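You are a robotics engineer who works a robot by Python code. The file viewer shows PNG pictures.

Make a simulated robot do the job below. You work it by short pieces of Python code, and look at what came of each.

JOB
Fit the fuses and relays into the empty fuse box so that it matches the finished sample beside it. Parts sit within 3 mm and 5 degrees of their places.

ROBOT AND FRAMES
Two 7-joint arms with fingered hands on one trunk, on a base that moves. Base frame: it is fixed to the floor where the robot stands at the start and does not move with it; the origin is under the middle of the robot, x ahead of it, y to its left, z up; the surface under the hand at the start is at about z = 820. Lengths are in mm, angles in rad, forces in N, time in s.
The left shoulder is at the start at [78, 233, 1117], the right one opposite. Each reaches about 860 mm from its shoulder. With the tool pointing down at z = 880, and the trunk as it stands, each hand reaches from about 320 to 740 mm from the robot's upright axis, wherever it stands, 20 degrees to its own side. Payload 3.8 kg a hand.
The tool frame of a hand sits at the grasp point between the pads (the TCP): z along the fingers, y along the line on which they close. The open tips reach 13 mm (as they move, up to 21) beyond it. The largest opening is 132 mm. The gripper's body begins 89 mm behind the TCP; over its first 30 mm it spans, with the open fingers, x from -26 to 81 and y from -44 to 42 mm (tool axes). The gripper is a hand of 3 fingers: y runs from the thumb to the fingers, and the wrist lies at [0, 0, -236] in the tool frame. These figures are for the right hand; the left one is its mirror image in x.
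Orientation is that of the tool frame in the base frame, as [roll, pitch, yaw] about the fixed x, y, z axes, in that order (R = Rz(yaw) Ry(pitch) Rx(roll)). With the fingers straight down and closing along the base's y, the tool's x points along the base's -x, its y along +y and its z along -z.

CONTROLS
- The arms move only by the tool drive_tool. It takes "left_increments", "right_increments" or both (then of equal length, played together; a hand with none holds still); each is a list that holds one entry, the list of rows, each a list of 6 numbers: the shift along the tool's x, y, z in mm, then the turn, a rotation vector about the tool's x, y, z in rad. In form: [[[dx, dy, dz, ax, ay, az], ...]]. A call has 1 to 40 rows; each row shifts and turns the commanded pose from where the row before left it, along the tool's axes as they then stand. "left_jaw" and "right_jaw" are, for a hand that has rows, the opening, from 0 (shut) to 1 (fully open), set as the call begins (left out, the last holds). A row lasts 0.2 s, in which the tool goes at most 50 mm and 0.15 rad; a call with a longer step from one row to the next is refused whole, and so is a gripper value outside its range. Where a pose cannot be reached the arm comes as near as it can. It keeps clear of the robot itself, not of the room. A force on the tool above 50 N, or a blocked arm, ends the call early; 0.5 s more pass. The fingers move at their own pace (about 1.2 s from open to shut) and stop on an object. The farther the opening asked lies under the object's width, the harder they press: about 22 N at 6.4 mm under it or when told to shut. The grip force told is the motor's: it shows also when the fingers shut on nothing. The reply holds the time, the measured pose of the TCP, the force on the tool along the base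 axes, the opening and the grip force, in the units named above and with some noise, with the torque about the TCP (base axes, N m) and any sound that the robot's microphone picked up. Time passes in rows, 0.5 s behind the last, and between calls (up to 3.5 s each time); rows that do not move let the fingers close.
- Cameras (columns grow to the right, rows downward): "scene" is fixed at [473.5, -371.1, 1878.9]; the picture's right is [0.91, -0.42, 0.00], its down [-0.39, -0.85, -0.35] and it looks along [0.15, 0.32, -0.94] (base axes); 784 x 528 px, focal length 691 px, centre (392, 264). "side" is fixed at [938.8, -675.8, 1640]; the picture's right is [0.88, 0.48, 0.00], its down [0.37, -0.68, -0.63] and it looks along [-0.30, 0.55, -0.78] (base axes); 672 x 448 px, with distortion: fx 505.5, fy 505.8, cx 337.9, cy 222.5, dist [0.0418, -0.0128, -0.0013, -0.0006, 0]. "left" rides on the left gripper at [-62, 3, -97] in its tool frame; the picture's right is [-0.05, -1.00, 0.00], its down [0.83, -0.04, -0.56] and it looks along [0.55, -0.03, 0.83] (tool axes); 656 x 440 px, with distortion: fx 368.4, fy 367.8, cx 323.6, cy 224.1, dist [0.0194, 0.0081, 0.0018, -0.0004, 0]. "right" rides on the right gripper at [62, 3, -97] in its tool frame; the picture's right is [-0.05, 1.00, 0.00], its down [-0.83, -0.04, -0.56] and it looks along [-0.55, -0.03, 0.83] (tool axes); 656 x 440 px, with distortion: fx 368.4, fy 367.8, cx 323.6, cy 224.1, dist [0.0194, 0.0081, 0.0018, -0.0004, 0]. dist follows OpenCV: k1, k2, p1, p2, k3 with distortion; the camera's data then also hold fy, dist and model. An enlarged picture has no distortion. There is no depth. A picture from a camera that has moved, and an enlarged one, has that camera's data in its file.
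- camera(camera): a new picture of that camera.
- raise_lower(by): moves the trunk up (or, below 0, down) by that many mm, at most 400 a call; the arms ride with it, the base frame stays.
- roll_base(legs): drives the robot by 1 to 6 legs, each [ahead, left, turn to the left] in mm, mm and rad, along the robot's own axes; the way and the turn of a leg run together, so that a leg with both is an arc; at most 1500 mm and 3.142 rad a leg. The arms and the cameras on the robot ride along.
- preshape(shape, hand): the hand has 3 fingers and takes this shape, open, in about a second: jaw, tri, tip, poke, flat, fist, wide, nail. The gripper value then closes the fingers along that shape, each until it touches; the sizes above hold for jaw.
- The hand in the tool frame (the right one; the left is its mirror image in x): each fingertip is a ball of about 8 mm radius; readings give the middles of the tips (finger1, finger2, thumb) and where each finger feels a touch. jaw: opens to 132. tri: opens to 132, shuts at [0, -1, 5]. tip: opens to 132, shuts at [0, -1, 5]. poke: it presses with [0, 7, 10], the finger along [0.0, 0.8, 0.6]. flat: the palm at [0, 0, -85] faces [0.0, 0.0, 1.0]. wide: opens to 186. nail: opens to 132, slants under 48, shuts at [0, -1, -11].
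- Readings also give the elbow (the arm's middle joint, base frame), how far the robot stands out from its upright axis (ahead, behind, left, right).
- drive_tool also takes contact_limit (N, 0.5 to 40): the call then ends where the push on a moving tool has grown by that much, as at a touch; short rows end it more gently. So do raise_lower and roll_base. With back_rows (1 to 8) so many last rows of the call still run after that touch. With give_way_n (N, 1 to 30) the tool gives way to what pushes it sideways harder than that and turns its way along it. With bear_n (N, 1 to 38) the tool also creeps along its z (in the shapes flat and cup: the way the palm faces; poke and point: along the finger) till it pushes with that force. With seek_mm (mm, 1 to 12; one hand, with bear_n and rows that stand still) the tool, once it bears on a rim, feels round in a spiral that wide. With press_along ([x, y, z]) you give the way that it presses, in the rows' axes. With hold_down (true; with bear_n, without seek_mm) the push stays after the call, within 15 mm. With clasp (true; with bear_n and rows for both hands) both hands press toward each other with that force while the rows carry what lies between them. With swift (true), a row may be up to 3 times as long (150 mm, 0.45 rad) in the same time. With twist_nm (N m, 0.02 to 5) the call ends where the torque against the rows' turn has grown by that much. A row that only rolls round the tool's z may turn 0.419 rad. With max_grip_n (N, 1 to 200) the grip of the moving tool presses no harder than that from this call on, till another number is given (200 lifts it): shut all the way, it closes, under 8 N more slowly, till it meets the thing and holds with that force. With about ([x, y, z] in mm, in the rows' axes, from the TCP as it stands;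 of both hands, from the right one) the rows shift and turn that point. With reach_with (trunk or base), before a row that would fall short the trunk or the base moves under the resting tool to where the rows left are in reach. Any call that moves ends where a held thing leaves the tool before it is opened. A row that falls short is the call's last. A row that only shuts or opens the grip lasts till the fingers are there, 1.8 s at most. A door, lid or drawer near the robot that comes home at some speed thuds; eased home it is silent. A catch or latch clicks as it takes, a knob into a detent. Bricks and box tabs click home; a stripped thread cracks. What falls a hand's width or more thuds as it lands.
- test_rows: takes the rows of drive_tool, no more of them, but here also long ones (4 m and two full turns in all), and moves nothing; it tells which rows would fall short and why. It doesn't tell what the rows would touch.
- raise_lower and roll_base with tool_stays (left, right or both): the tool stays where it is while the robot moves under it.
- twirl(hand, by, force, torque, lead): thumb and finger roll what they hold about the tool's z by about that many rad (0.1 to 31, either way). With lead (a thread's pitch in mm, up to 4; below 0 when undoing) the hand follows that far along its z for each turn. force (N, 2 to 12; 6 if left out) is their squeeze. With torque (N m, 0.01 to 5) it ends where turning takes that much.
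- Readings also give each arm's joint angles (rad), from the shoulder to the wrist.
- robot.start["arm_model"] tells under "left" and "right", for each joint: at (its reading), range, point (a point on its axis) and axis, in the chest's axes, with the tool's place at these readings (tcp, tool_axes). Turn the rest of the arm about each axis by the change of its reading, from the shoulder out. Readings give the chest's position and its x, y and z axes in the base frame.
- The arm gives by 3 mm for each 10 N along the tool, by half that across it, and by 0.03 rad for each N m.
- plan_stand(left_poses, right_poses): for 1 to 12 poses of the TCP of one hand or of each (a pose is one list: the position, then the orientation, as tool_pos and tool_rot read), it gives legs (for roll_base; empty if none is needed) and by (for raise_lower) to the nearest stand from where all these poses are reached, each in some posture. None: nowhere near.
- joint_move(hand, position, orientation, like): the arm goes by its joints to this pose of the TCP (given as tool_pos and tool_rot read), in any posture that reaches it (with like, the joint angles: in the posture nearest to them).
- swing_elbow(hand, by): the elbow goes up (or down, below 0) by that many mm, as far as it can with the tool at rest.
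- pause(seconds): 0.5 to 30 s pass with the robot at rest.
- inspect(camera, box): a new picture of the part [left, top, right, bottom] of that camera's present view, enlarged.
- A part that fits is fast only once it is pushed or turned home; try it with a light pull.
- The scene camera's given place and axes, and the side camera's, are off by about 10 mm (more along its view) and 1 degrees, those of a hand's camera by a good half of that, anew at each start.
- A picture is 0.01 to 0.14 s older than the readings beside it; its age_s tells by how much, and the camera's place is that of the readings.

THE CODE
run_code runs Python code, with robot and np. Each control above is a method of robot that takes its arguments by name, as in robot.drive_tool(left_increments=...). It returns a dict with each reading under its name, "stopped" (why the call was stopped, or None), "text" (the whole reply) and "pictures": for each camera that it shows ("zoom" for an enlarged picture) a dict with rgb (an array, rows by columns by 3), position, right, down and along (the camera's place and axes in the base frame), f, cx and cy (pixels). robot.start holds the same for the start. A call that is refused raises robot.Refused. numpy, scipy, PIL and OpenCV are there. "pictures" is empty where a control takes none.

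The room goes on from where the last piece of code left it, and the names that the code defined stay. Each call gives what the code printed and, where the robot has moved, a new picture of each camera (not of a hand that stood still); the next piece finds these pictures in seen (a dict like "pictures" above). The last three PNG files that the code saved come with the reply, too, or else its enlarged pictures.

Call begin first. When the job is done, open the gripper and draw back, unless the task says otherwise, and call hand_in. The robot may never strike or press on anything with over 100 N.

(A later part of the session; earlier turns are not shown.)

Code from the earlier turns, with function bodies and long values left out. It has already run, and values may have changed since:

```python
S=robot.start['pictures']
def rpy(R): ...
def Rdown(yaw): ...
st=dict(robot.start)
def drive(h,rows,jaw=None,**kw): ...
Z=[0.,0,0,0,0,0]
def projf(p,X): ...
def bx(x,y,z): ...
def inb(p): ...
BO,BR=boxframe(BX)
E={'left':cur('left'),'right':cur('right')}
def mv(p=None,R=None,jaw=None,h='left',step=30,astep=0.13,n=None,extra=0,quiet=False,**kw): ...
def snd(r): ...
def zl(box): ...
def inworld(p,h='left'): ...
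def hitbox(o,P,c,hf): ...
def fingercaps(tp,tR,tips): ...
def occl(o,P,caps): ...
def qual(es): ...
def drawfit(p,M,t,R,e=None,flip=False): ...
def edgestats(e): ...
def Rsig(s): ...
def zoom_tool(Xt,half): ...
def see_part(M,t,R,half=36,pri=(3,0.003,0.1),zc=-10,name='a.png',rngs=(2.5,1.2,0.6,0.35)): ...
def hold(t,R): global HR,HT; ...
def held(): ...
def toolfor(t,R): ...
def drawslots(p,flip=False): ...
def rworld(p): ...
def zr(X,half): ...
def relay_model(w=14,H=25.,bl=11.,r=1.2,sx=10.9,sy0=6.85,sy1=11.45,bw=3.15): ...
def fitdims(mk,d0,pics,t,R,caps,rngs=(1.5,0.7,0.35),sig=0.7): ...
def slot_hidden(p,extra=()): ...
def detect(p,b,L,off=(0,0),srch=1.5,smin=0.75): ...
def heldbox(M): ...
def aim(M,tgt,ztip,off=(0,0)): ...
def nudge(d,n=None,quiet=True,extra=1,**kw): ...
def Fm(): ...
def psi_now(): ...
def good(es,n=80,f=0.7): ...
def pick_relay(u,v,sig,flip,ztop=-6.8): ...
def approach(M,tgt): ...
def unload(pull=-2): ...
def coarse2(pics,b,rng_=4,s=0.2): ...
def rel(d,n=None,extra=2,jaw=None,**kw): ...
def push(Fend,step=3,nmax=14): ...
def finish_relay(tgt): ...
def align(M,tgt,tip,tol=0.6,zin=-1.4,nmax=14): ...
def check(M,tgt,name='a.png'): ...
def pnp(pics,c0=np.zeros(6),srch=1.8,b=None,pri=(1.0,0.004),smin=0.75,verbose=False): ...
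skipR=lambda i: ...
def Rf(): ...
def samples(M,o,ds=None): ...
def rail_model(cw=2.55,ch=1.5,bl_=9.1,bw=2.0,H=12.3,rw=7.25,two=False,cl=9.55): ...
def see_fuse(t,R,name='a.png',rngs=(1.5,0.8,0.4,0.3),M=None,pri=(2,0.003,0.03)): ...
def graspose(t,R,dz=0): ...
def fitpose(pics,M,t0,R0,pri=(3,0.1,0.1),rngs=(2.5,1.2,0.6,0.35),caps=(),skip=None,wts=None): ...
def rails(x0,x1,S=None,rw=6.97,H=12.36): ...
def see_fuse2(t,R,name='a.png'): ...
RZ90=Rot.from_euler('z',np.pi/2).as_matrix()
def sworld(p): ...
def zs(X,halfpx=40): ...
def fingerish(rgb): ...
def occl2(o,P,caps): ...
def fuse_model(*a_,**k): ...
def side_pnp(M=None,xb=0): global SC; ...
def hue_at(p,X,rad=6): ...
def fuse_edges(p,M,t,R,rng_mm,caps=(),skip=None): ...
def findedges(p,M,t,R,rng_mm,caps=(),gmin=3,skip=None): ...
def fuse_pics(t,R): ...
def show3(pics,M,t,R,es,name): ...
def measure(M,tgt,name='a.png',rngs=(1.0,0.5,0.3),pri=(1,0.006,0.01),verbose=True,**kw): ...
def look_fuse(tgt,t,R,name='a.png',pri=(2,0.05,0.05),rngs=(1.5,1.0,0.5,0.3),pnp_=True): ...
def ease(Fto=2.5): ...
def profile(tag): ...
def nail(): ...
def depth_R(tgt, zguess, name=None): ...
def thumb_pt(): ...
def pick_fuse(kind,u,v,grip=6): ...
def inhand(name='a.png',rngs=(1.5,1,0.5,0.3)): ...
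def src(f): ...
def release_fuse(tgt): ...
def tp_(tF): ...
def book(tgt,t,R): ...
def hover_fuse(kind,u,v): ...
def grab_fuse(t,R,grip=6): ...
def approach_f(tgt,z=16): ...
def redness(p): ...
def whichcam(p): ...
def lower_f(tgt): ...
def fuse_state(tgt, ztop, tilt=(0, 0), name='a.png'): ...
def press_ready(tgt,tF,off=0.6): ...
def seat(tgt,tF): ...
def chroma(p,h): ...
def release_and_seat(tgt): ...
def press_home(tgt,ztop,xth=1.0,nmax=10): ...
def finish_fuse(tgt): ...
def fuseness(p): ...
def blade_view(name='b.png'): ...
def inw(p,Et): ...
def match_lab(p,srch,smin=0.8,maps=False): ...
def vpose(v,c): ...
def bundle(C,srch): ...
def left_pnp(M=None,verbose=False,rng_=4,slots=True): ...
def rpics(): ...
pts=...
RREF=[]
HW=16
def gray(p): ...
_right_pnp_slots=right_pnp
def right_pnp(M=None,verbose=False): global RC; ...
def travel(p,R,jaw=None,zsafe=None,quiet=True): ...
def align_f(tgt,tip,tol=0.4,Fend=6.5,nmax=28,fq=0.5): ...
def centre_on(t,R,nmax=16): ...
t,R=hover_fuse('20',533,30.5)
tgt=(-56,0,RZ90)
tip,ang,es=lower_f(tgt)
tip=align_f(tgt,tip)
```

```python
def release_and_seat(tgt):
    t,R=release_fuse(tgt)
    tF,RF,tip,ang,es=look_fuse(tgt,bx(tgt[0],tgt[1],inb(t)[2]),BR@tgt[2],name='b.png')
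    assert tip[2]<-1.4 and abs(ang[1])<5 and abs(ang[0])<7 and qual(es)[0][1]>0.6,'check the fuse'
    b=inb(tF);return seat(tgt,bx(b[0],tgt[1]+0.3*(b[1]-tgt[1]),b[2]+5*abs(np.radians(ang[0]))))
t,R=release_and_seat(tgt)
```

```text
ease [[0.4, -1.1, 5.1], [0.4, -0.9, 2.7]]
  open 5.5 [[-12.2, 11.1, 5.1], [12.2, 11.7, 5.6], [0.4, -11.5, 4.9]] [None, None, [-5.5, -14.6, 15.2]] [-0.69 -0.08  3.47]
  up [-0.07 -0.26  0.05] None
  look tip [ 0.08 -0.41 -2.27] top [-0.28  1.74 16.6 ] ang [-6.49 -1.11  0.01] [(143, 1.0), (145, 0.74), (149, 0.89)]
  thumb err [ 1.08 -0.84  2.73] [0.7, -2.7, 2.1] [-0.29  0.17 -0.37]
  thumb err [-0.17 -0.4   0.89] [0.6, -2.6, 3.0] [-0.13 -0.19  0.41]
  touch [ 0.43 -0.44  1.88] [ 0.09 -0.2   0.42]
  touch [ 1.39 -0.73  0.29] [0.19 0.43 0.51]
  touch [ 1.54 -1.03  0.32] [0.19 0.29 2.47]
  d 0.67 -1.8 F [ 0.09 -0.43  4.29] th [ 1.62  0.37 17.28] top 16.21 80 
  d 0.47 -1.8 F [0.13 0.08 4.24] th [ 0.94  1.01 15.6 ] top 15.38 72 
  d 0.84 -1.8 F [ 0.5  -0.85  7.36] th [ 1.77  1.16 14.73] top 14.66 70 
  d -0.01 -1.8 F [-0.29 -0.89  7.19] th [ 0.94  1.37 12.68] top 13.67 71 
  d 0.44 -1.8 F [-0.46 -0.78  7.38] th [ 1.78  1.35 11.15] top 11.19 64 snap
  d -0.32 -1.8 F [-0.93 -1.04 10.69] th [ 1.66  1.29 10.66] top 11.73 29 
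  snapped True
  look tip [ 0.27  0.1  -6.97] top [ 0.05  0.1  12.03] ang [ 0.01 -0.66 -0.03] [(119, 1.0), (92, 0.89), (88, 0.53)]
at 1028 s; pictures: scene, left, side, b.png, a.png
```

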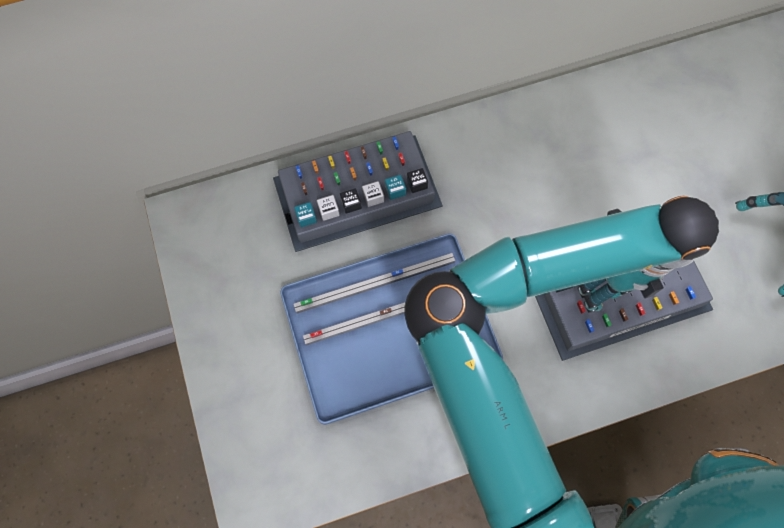

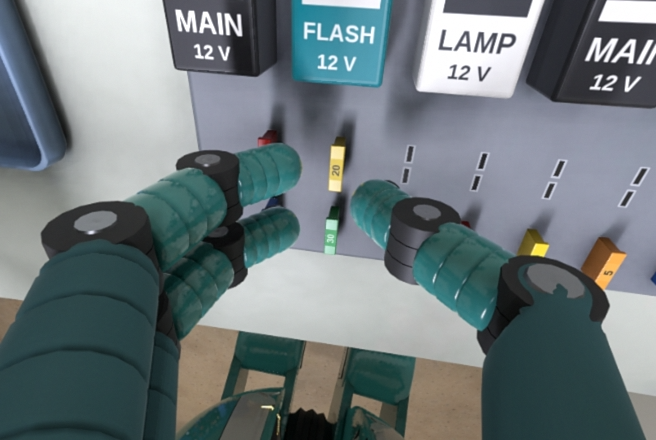

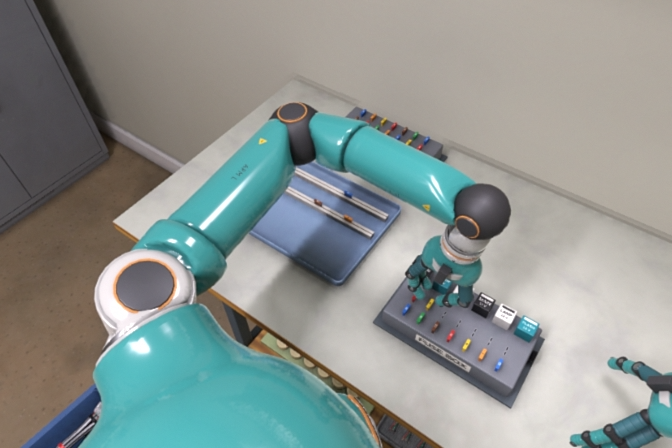

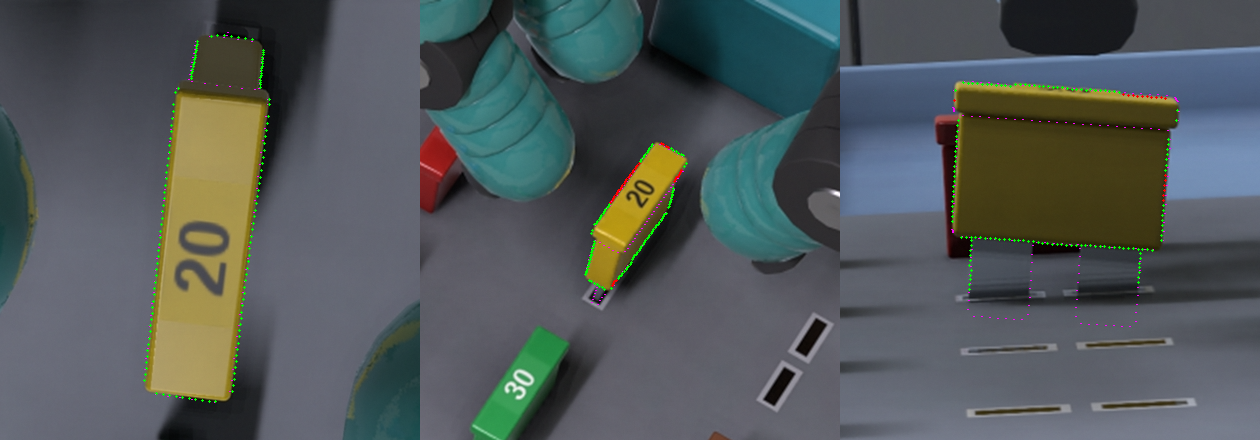

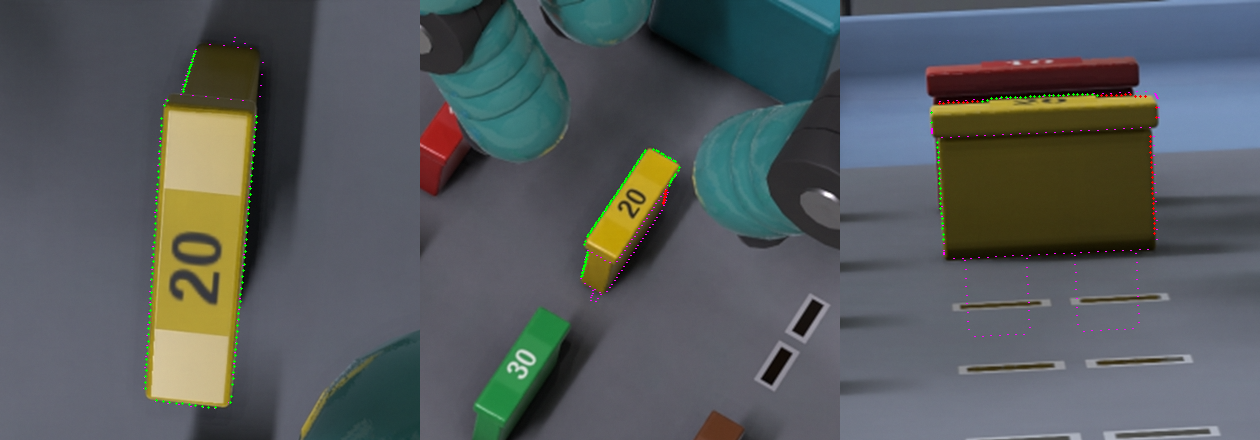

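```python
book(tgt,t,R)
GC=np.array([0.52,0.5,3.7])
t,R=hover_fuse('15',608,30.5)
grab_fuse(t,R)
```

```text
booked 20 (-56, 0) 9
  hover [608.86  29.3  847.55] [(233, 0.98)]
  hue [226.41   0.36   0.55] [223.59   0.56   0.66]
  fuse uvz [607.65  29.82 847.65] yaw 180.04 rail True 847.64 [(230, 0.96)] [(143, 0.94)]
     dt [-1.21 -0.53  2.9 ]
  fuse uvz [607.75  28.85 848.16] yaw 180.06 rail True 848.16 [(225, 0.96)] [(144, 0.89)]
     dt [-0.45  0.73  0.07]
  fuse uvz [607.81  29.65 848.18] yaw 180.02 rail True 848.18 [(229, 0.94)] [(145, 0.94)]
     dt [-0.2  -0.37  0.02]
  left to go [-0.2  -0.37  0.02] F [-0.41 -0.25 -0.25]
  pre [0.32 0.42 1.59]
  grip 0.7 6.1 [[-11.6, 7.2, 4.9], [12.4, 7.5, 4.7], [0.1, -8.9, 4.1]] [[-9.9, 2.0, 2.9], [9.7, 1.9, 5.3], [-0.4, -2.8, 4.1]] [ 0.11 -0.13 -0.03]
  inhand [0.74 0.04 0.7 ] [ 4.93 -0.48  2.83] [(98, 0.91)] 0.7 6.2
  inhand [0.7  0.01 0.66] [ 3.73 -0.43  2.52] [(60, 0.82)] 0.7 6.3
  held 6.3 [[-11.6, 7.2, 4.9], [12.4, 7.5, 4.7], [0.1, -8.9, 4.1]]
at 1042 s; pictures: scene, left, side, c.png, b.png, a.png
```

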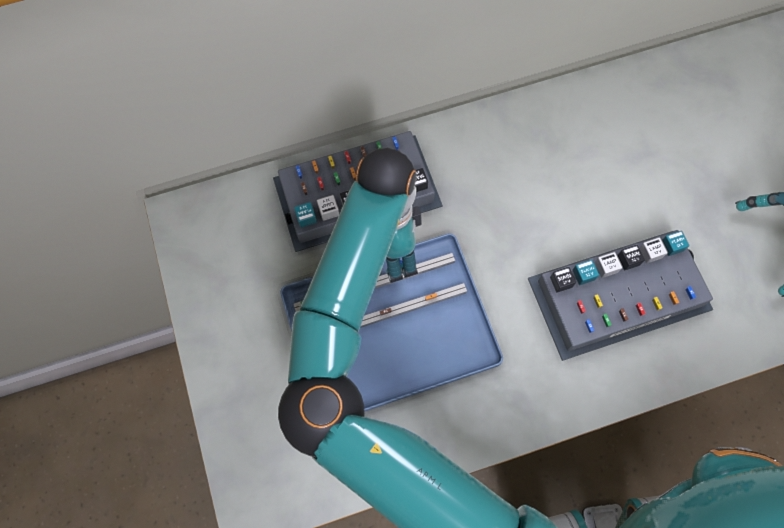

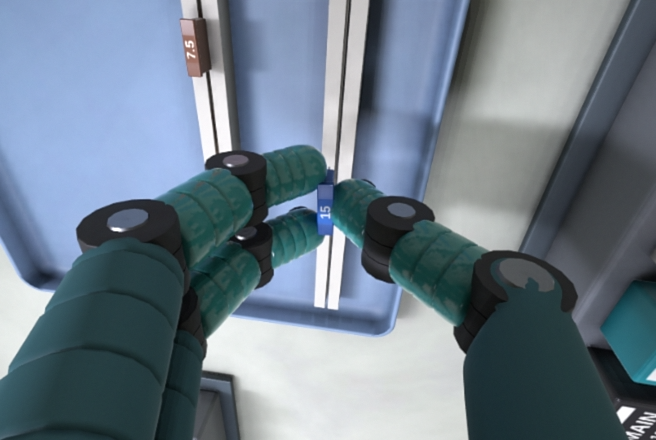

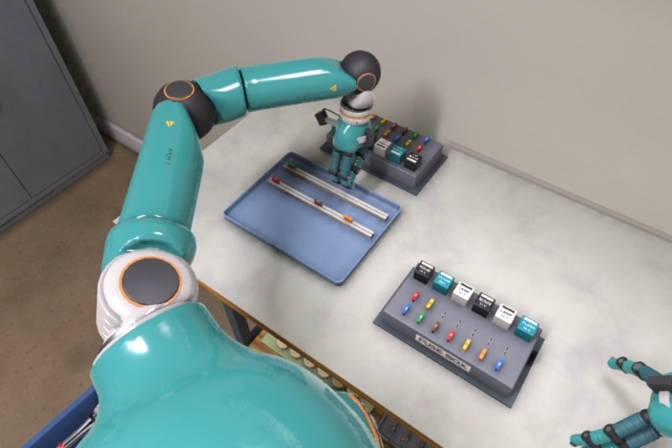

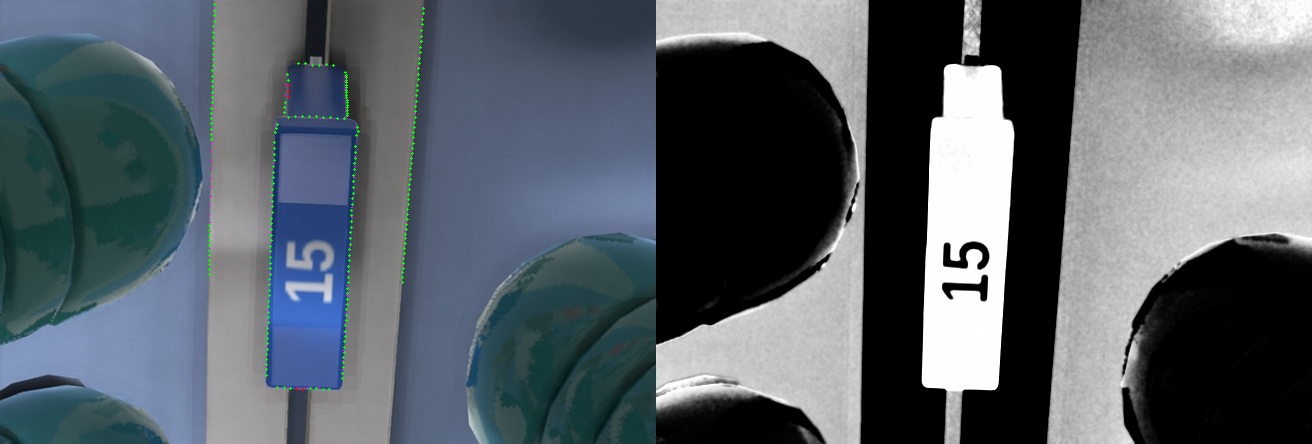

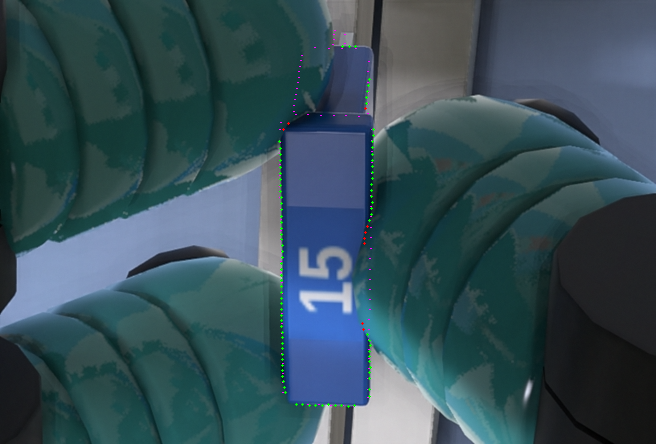

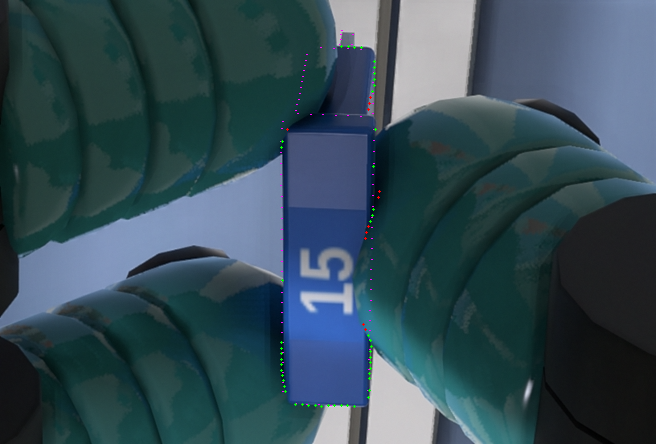

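```python
tgt=(-28,0,RZ90)
tip,ang,es=approach_f(tgt);good(es,60,0.7)
tip,ang,es=lower_f(tgt);blade_view()
tip=align_f(tgt,tip)
print(tip,Fm(),st['left_touch'],st['left_fingertips'],st['left_grasp_force'])
```

```text
('17+8', 0.012)
  tip [ 0.61  1.63 15.91] ang [ 1.61 -2.5  -1.65] inhand [-0.06  0.37 -0.45] q [(98, 0.92), (86, 0.67), (89, 0.7)] 17+8 7
0.3 5.7 [[-11.6, 7.2, 4.9], [12.2, 6.7, 5.8], [0.1, -8.9, 4.1]]
  tip [-0.61  0.82 10.74] ang [ 0.32 -0.27  0.05] inhand [ 0.03  0.37 -0.48] q [(100, 0.9), (86, 0.52), (85, 0.85)] 16+6 7
  tip [ 0.84 -0.45  2.6 ] ang [-0.79 -0.45  0.14] inhand [-0.1   0.37 -0.64] q [(93, 0.9), (87, 0.53), (79, 0.67)] 17+5 7
  d [-0.5   0.27 -0.9 ] F [ 0.09 -0.09  0.11]  tip [ 0.39 -0.39  2.62] ang [-2.99  0.55 -0.68] inhand [-0.54  0.39 -1.21] q [(103, 0.85), (82, 0.62), (71, 0.86)] 18+5 7
  d [-0.14  0.14 -2.3 ] F [0.19 0.12 0.53]  tip [0.1  0.07 0.95] ang [-2.41 -1.75 -0.38] inhand [-0.55  0.73 -1.29] q [(67, 0.78), (81, 0.63), (76, 0.72)] 18+5 7
  d [-0.04 -0.02 -1.75] F [0.57 0.23 1.86]  tip [-1.02  0.11 -0.61] ang [-2.68 -0.56 -0.29] inhand [-0.49  0.94 -1.42] q [(71, 0.8), (84, 0.64), (51, 0.69)] 18+5 7
  d [ 0.71 -0.08  0.84] F [-0.09  0.39  1.1 ]  tip [-1.21  0.24 -0.6 ] ang [-1.62  2.58 -1.2 ] inhand [-0.5   0.8  -1.35] q [(75, 0.71), (86, 0.84), (54, 0.7)] 19+5 7
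  d [ 0.85 -0.17  0.5 ] F [-0.34  0.89  0.18]  tip [-0.45  0.18 -0.6 ] ang [-1.53  3.16 -0.45] inhand [-0.56  0.59 -1.3 ] q [(103, 0.75), (85, 0.67), (57, 0.65)] 19+5 8
  d [ 0.22 -0.09 -1.5 ] F [-0.82 -0.1   0.65]RIGHT LOC POOR 5 11
  tip [ 0.39  0.25 -0.52] ang [-2.12  4.41 -0.37] inhand [-0.48  0.33 -1.59] q [(113, 0.78), (112, 0.53), (48, 0.73)] 17+5 5
  d [-0.2  -0.12 -1.5 ] F [-1.01  0.13  3.43]  tip [ 0.25  0.14 -1.08] ang [-2.38  3.57 -0.2 ] inhand [-0.45  0.6  -1.86] q [(99, 0.73), (116, 0.53), (43, 0.53)] 17+5 6
  d [-0.13 -0.07 -1.5 ] F [-1.21  1.09  4.91]  tip [ 0.38  0.07 -1.7 ] ang [-2.41  4.44 -0.2 ] inhand [-0.63  0.53 -2.2 ] q [(107, 0.75), (119, 0.57), (41, 0.73)] 17+5 8
  d [-0.18  0.16 -1.8 ] F [-1.19  0.76  6.49]  tip [ 0.45  0.17 -1.78] ang [-2.07  4.16 -0.21] inhand [-0.58  0.58 -2.3 ] q [(102, 0.74), (118, 0.58), (41, 0.63)] 17+5 6
  d [-0.18  0.11 -1.8 ] F [-0.69  0.32 11.58]RIGHT LOC POOR 5 12
  tip [ 0.33  0.68 -1.97] ang [-0.15  5.04 -0.34] inhand [-0.46  1.09 -2.72] q [(95, 0.8), (111, 0.6), (45, 0.62)] 17+5 5
[ 0.33  0.68 -1.97] [-0.69  0.32 11.58] [[-8.9, 3.3, 4.5], [9.4, 3.1, 6.1], [-2.7, -5.7, 7.6]] [[-11.6, 7.2, 4.9], [11.9, 6.6, 6.3], [-0.2, -7.6, 3.1]] 6.1
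at 1059 s; pictures: scene, left, side, b.png, a.png
```

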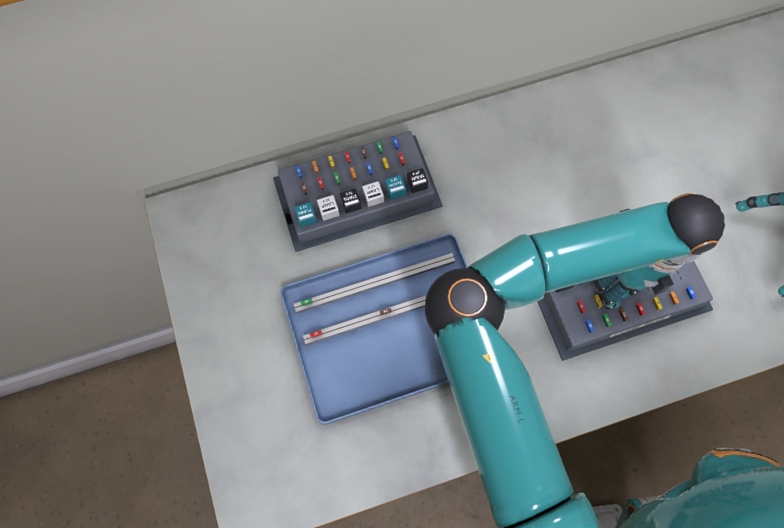

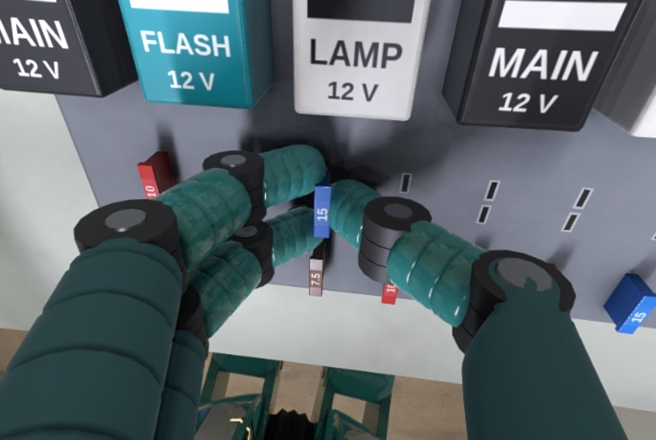

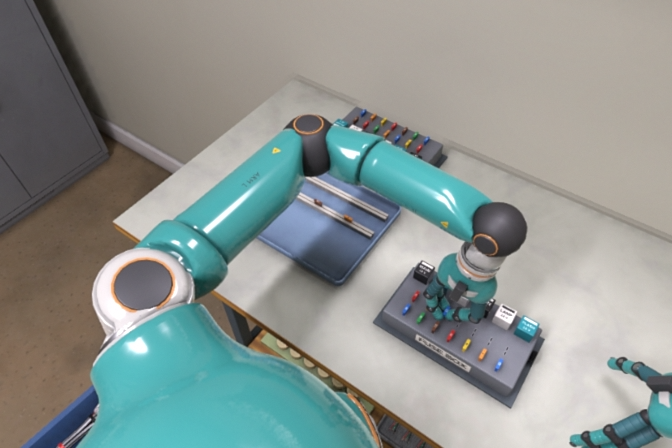

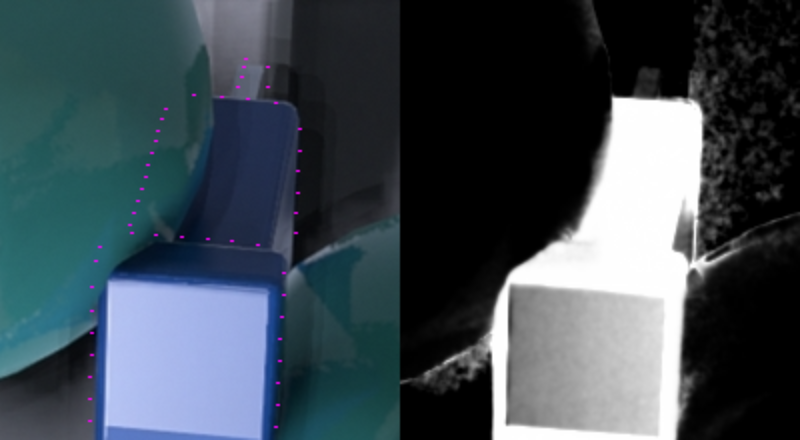

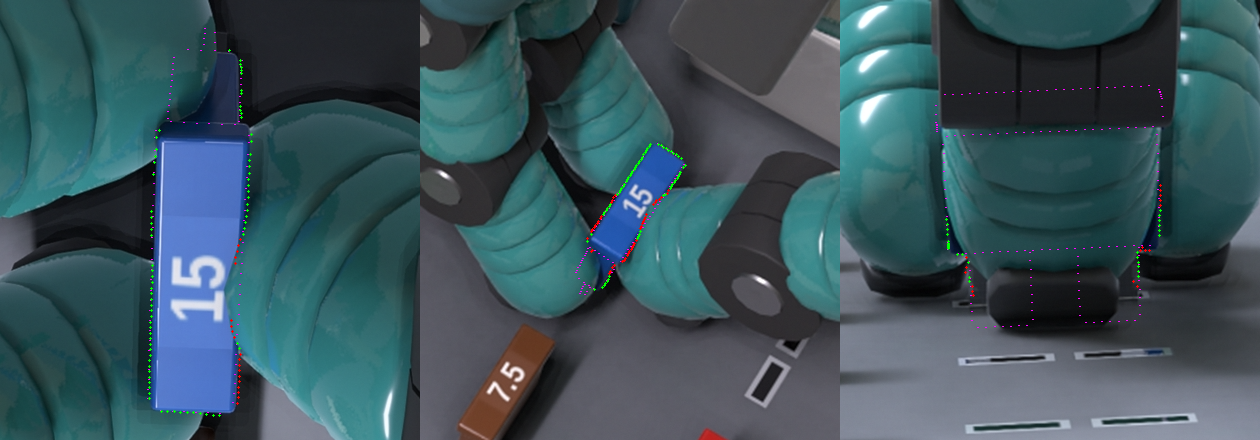

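```python
def open_look(tgt):
    ease(3);t,R=held()
    r=drive('left',[Z,Z,Z],jaw=9/132);r=drive('left',[Z,Z]);print('  open',st['left_grip_width'],st['left_fingertips'],r.get('left_touch'),Fm())
    return look_fuse(tgt,bx(tgt[0],tgt[1],inb(t)[2]),BR@tgt[2])
tF,RF,tip,ang,es=open_look(tgt)
```

```text
ease [[-0.3, -0.3, 4.5], [0.6, -0.8, 2.4]]
  open 7.1 [[-11.5, 10.3, 4.3], [12.0, 11.7, 5.6], [0.3, -12.3, 2.6]] [None, None, [-4.5, -14.7, 14.4]] [-1.37 -0.19  3.86]
  look tip [ 0.05  0.53 -2.1 ] top [-0.84  0.35 16.88] ang [ 0.55 -2.68 -0.68] [(114, 0.95), (113, 0.58), (46, 0.96)]
at 1062 s; pictures: scene, left, side, a.png
```

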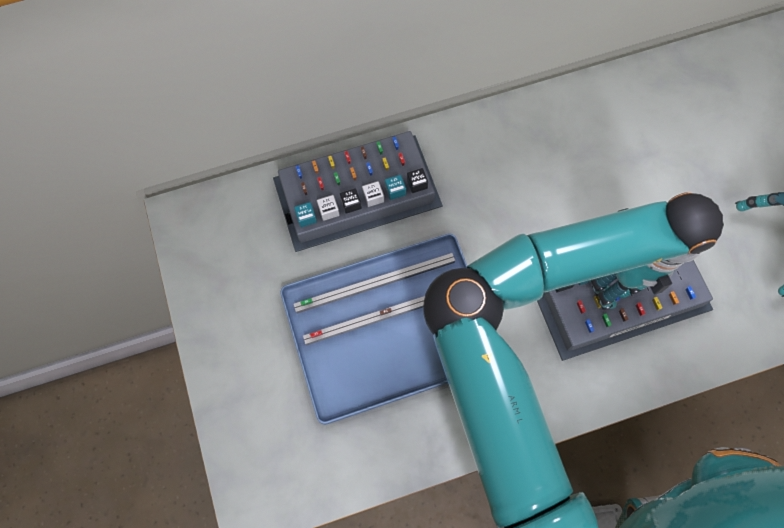

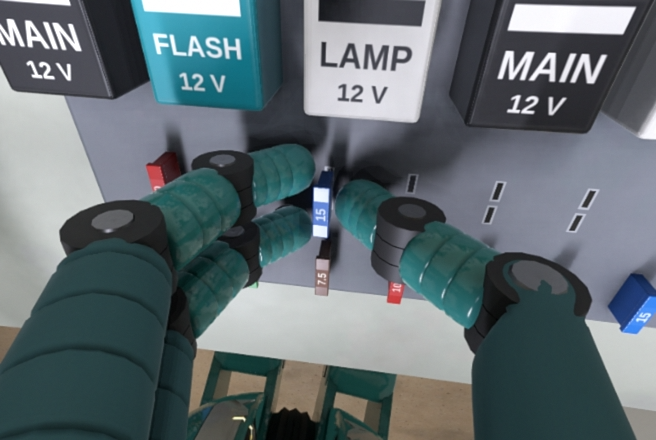

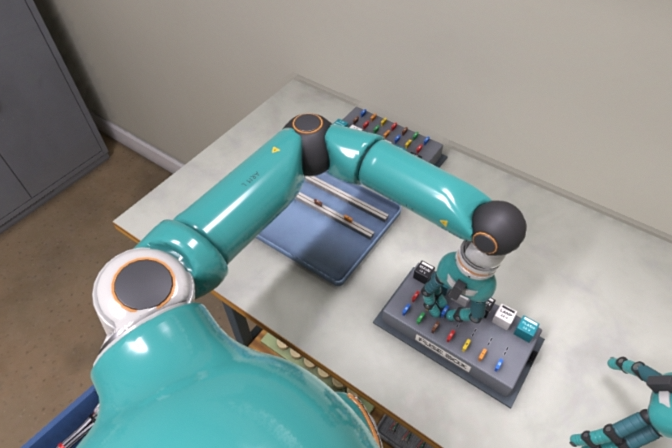

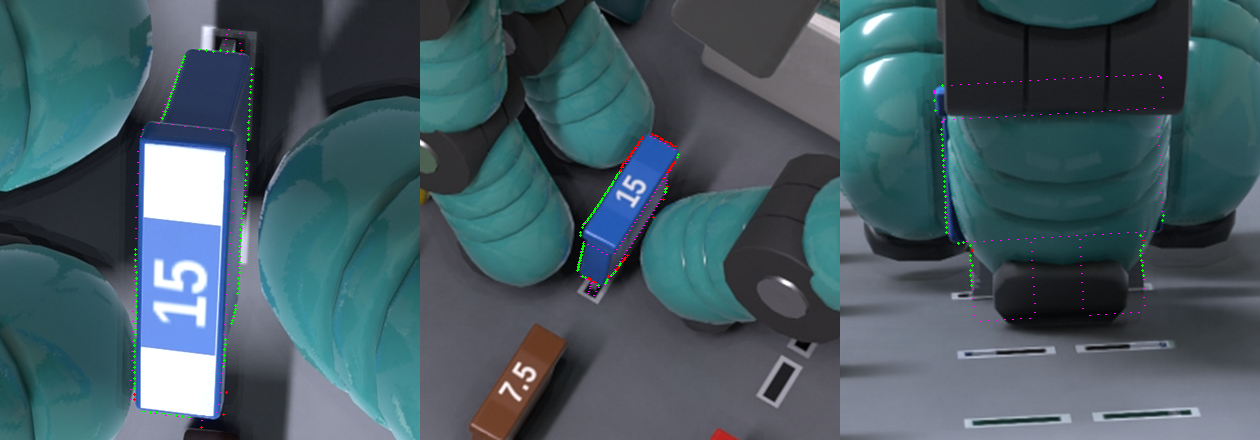

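```python
def lift_seat(tgt,tF,RF):
    r=rel([0,0,10],n=5);print('  up',Fm(),r.get('left_touch'))
    r=rel([0,0,15],n=3,jaw=16/132)
    tF,RF,tip,ang,es=look_fuse(tgt,tF,RF,name='b.png')
    assert tip[2]<-1.3 and abs(ang[1])<5 and abs(ang[0])<7 and qual(es)[0][1]>0.6,'check the fuse'
    b=inb(tF);return seat(tgt,bx(b[0],tgt[1]+0.3*(b[1]-tgt[1]),b[2]+5*abs(np.radians(ang[0]))))
t,R=lift_seat(tgt,tF,RF)
```

```text
up [0.15 0.14 0.22] None
  look tip [ 0.15  0.6  -2.04] top [ 0.12  0.34 16.96] ang [ 0.76 -0.1   0.05] [(135, 0.9), (140, 0.86), (130, 0.98)]
  thumb err [0.46 0.93 1.06] [-0.2, -3.0, 1.7] [-0.19 -0.1  -0.22]
  thumb err [ 0.18 -0.06  0.07] [-0.2, -3.0, 1.7] [-0.05 -0.52 -0.1 ]
  touch [ 1.29 -1.28  1.  ] [ 0.21 -0.19  0.2 ]
  touch [ 0.33 -0.96  1.01] [-0.17 -0.24 -0.43]
  touch [-0.66 -0.78  0.13] [0.24 0.17 3.37]
RIGHT LOC POOR 5 12
  d 1.16 -1.8 F [-0.14  0.01  5.72] th [ 0.59 -0.29 17.74] top 16.98 86 
  d 0.54 -1.8 F [-0.07 -1.68  8.01] th [ 1.81 -0.23 17.29] top 16.72 85 
  d -0.5 -1.0 F [-0.07 -1.8   9.6 ] th [ 0.85  0.51 17.11] top 16.51 83 
  d -0.0 -1.8 F [ 0.14 -1.04  9.48] th [-0.31  0.44 15.64] top 15.14 75 
  d 0.63 -1.8 F [-0.2  -1.27  7.41] th [ 0.75  0.46 13.92] top 12.99 74 snap
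  d -0.25 -1.8 F [ 0.06 -0.39  8.67] th [ 0.48  0.55 12.61] top 13.9 37 
  snapped True
  look tip [ 0.15  0.28 -6.96] top [ 0.17  0.24 12.04] ang [ 0.14  0.05 -0.14] [(119, 0.85), (90, 0.93), (84, 0.8)]
at 1080 s; pictures: scene, left, side, b.png, a.png
```

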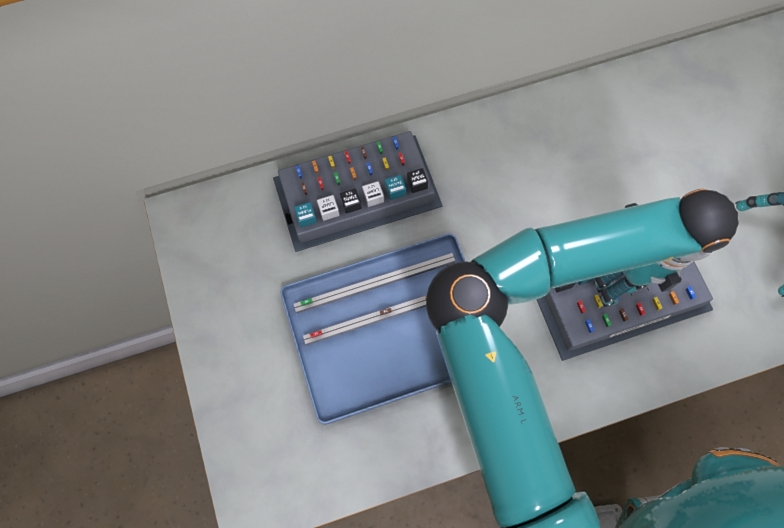

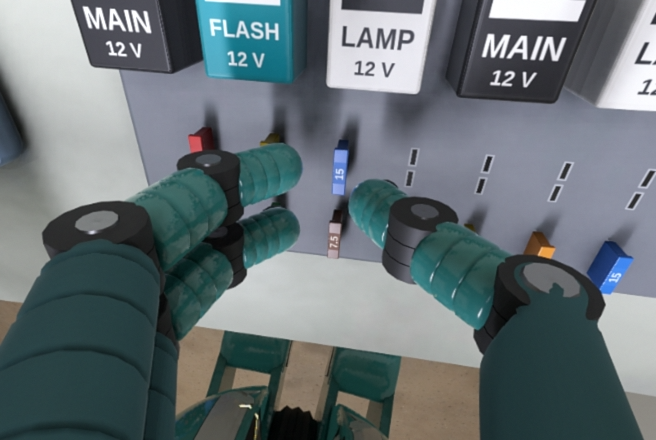

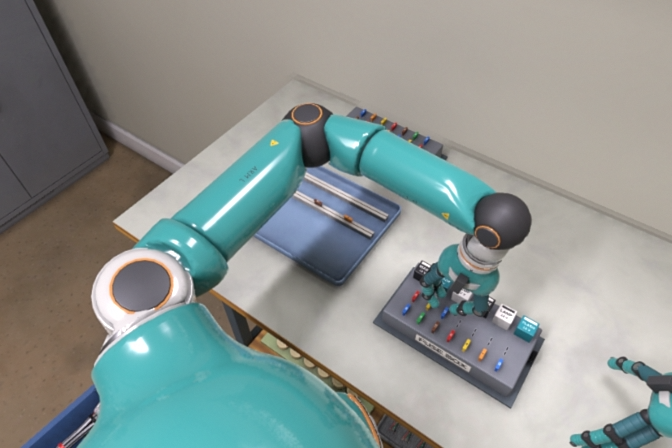

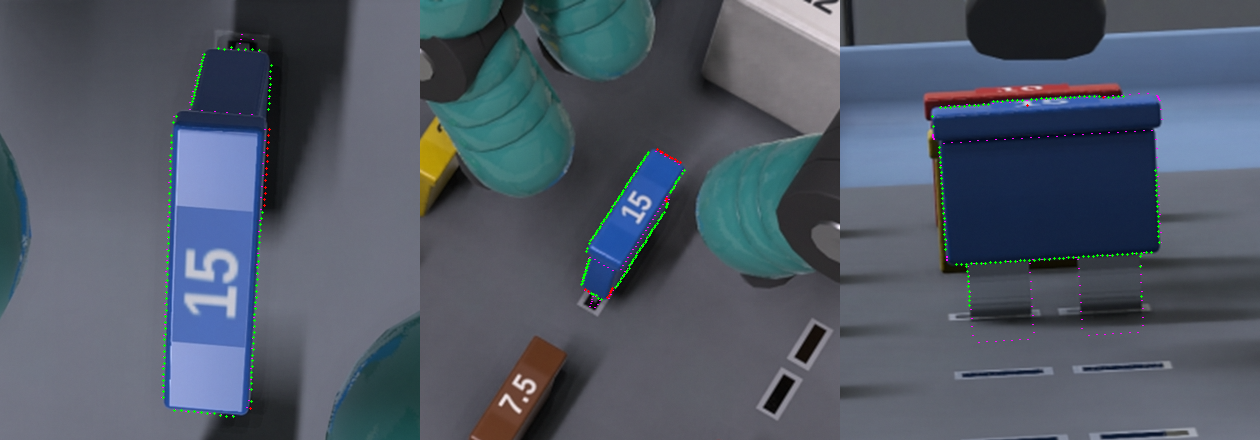

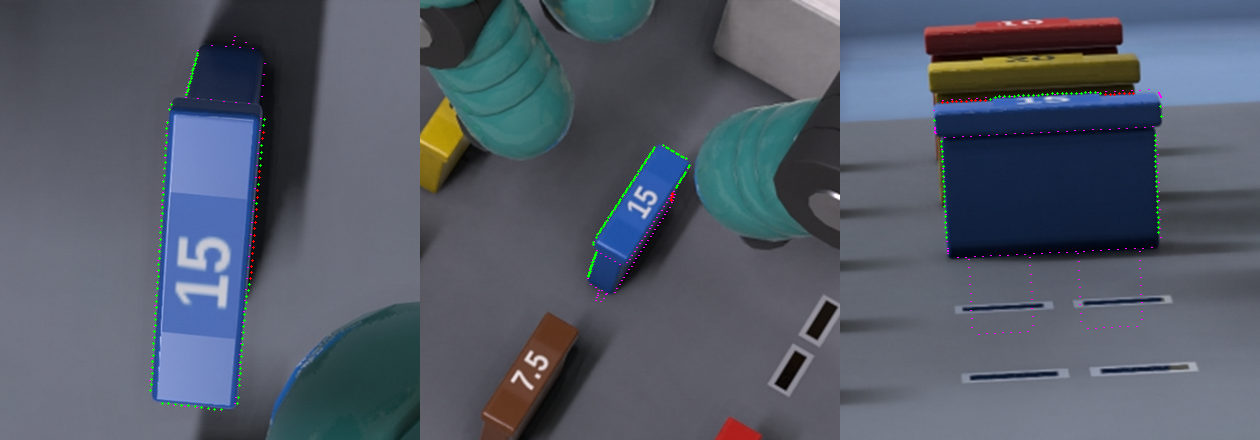

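```python
book(tgt,t,R)
print(right_pnp(),projf(rworld(S['right']),bx(28,0,5)));print(_right_pnp_slots(),projf(rworld(S['right']),bx(28,0,5)))
def add_rref():
    for ip,p in enumerate(rpics()):
        g=gray(p)
        for X in pts:
            u,v=projf(p,bx(*X))[0];iu,iv=int(u),int(v)
            if HW+12<iu<g.shape[1]-HW-12 and HW+12<iv<g.shape[0]-HW-12: RREF.append((ip,bx(*X),g[iv-HW:iv+HW+1,iu-HW:iu+HW+1].copy(),np.array([u-iu,v-iv])))
add_rref();print(right_pnp(),projf(rworld(S['right']),bx(28,0,5)))
t,R=hover_fuse('5',647,-24.5)
grab_fuse(t,R)
```

```text
booked 15 (-28, 0) 10
(6, 0.081, [-0.0, 0.01, 0.0]) [[324.15 322.77]]
(11, np.float64(0.009), [0.24, -0.05, -0.72]) [[324.09 322.77]]
(23, 0.023, [0.03, 0.04, 0.08]) [[324.1  322.77]]
  travel off [ 1.73 -2.12 -1.2 ]
  hover [647.6  -26.12 846.83] [(216, 1.0)]
  hue [22.5   0.4   0.41] [25.31  0.54  0.64]
  fuse uvz [647.91 -26.23 845.71] yaw 179.86 rail True 845.71 [(226, 0.96)] [(143, 0.89)]
     dt [0.32 0.1  4.13]
  fuse uvz [647.48 -27.06 845.12] yaw 179.83 rail True 845.12 [(217, 0.97)] [(144, 0.86)]
     dt [-0.28  0.89  1.41]
  fuse uvz [647.63 -26.38 845.59] yaw 179.86 rail True 845.59 [(220, 0.93)] [(145, 0.91)]
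     dt [-0.01 -0.17  0.35]
  left to go [-0.01 -0.17  0.35] F [ 0.38 -0.09 -0.26]
  pre [0.49 0.58 1.95]
  grip 1.6 5.7 [[-12.8, 8.8, 4.4], [12.0, 8.8, 5.4], [0.3, -8.8, 4.7]] [[-9.1, 2.6, 2.8], [10.0, 3.2, 1.6], [0.1, -2.4, 4.2]] [-0.07  0.33 -0.04]
  inhand [1.49 0.9  1.18] [ 1.91 -0.49 -0.21] [(88, 0.9)] 1.7 5.5
  inhand [1.49 0.82 1.14] [ 4.98 -0.49 -0.29] [(86, 0.81)] 1.7 6.0
  held 6.0 [[-12.8, 8.8, 4.4], [12.0, 8.8, 5.4], [0.3, -8.8, 4.7]]
at 1095 s; pictures: scene, left, side, c.png, b.png, a.png
```

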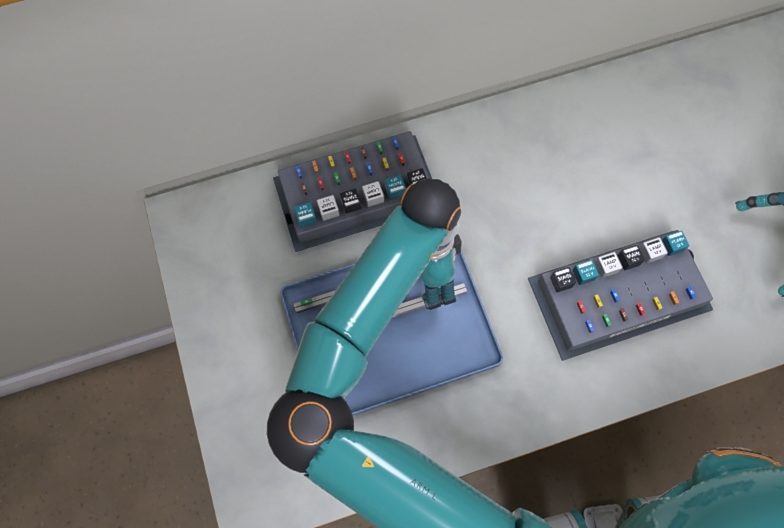

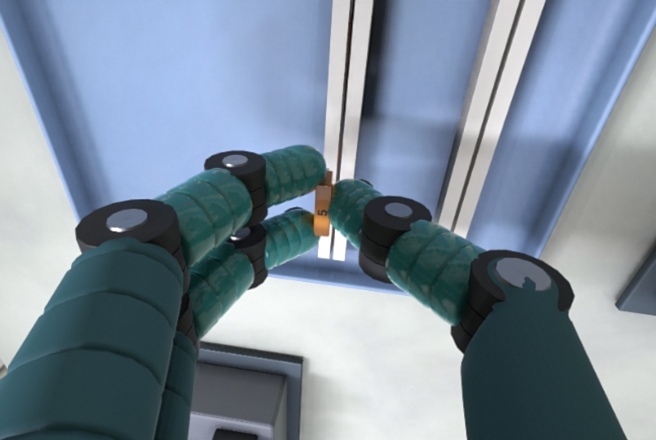

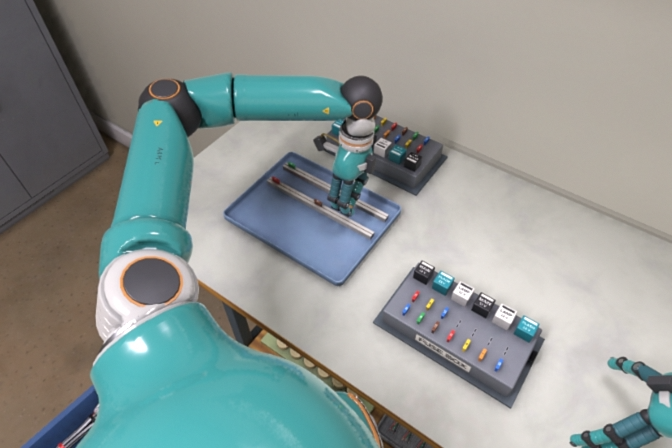

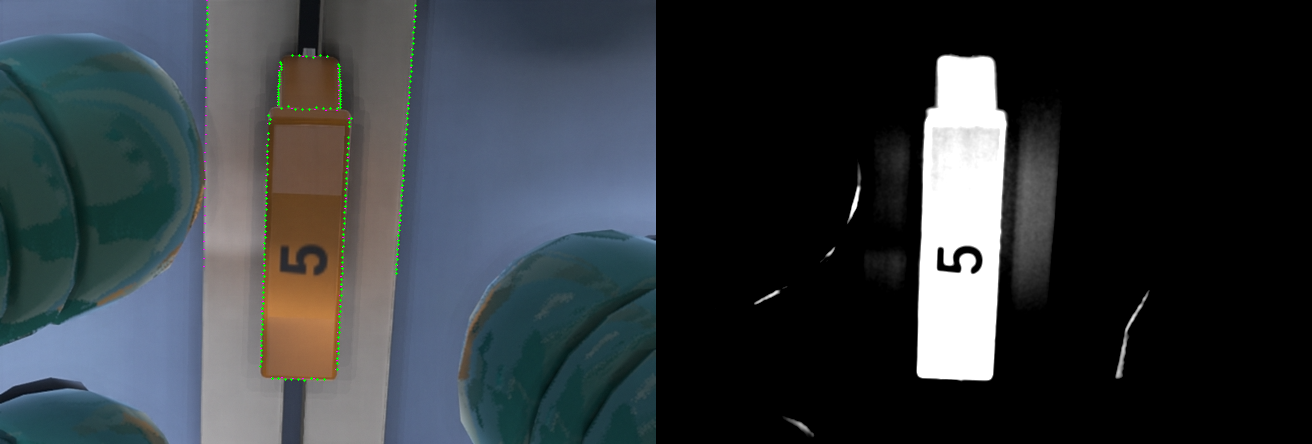

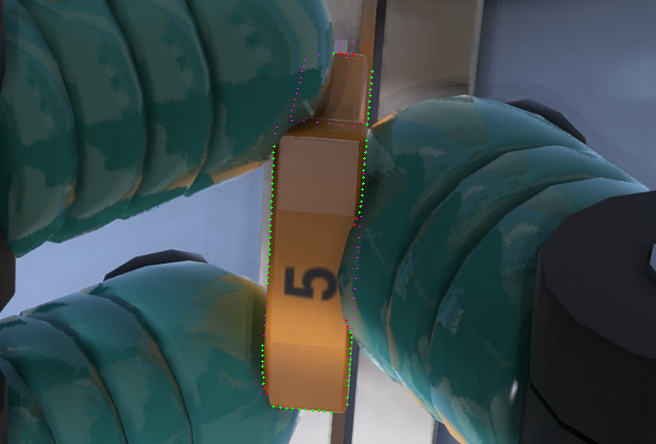

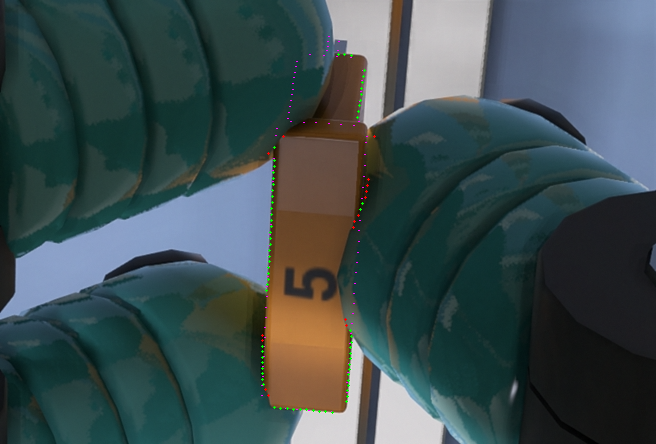

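```python
tgt=(0,0,RZ90)
tip,ang,es=approach_f(tgt);good(es,60,0.7)
tip,ang,es=lower_f(tgt);blade_view()
tip=align_f(tgt,tip)
print(tip,Fm(),st['left_touch'],st['left_fingertips'],st['left_grasp_force'])
```

```text
travel off [-1.19  1.99  1.89]
('17+6', 0.014)
  tip [ 0.72  0.94 19.27] ang [ 0.48 -0.84 -1.15] inhand [ 0.47  0.84 -0.43] q [(102, 0.93), (93, 0.6), (91, 0.88)] 17+6 22
1.3 5.6 [[-12.8, 8.8, 4.4], [12.0, 8.8, 5.4], [0.3, -8.8, 4.7]]
  tip [-1.78  0.68  7.92] ang [-0.81  3.78  0.19] inhand [0.41 0.21 0.  ] q [(100, 0.94), (102, 0.55), (85, 0.95)] 19+5 22
  tip [-0.59 -0.88  3.21] ang [-0.05  0.52  0.04] inhand [ 0.4   0.18 -0.03] q [(101, 0.94), (93, 0.48), (86, 0.92)] 18+5 22
  d [ 0.35  0.53 -1.27] F [-0.39 -0.64 -0.32]  tip [-0.44 -0.84  2.05] ang [-0.11 -0.4  -0.  ] inhand [ 0.39  0.43 -0.27] q [(101, 0.91), (99, 0.46), (87, 0.94)] 18+5 21
  d [ 0.26  0.5  -0.57] F [0.06 0.16 0.25]  tip [-0.06  0.1   2.02] ang [-0.15 -0.62  0.01] inhand [ 0.41  0.44 -0.31] q [(102, 0.94), (98, 0.48), (87, 0.89)] 20+5 21
  d [ 0.02 -0.04 -2.3 ] F [-1.29 -0.11  1.58]  tip [-0.24 -0.03 -0.53] ang [-0.8   2.06  0.23] inhand [ 0.42  0.34 -0.77] q [(106, 0.94), (102, 0.66), (63, 0.94)] 20+5 21
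  d [ 0.12  0.02 -1.5 ] F [-0.8   0.18  3.41]  tip [-0.33 -0.09 -1.18] ang [-1.12  1.43  0.  ] inhand [ 0.35  0.4  -1.03] q [(107, 0.93), (103, 0.71), (58, 0.93)] 21+5 21
  d [ 0.17  0.04 -1.5 ] F [-0.86  0.61  4.24]  tip [-0.27 -0.21 -1.53] ang [-0.9   2.37  0.09] inhand [ 0.37  0.32 -1.3 ] q [(106, 0.95), (102, 0.66), (54, 0.91)] 21+5 21
  d [-0.13  0.09 -1.8 ] F [-2.14 -0.08  5.79]  tip [-0.28 -0.19 -2.38] ang [-1.    1.3  -0.01] inhand [ 0.46  0.91 -1.88] q [(106, 0.94), (101, 0.76), (52, 0.94)] 21+5 21
  d [-0.32 -0.01 -1.8 ] F [-1.75 -0.49  7.97]  tip [-0.2  -0.19 -3.06] ang [-1.76  0.17  0.02] inhand [ 0.39  1.02 -2.34] q [(107, 0.94), (83, 0.81), (44, 0.86)] 22+5 21
[-0.2  -0.19 -3.06] [-1.75 -0.49  7.97] [[-8.4, 3.3, 3.3], [9.8, 3.4, 5.2], [-0.6, -1.7, 4.3]] [[-12.3, 7.1, 3.9], [12.3, 7.9, 5.0], [0.2, -7.8, 2.9]] 8.0
at 1110 s; pictures: scene, left, side, b.png, a.png
```

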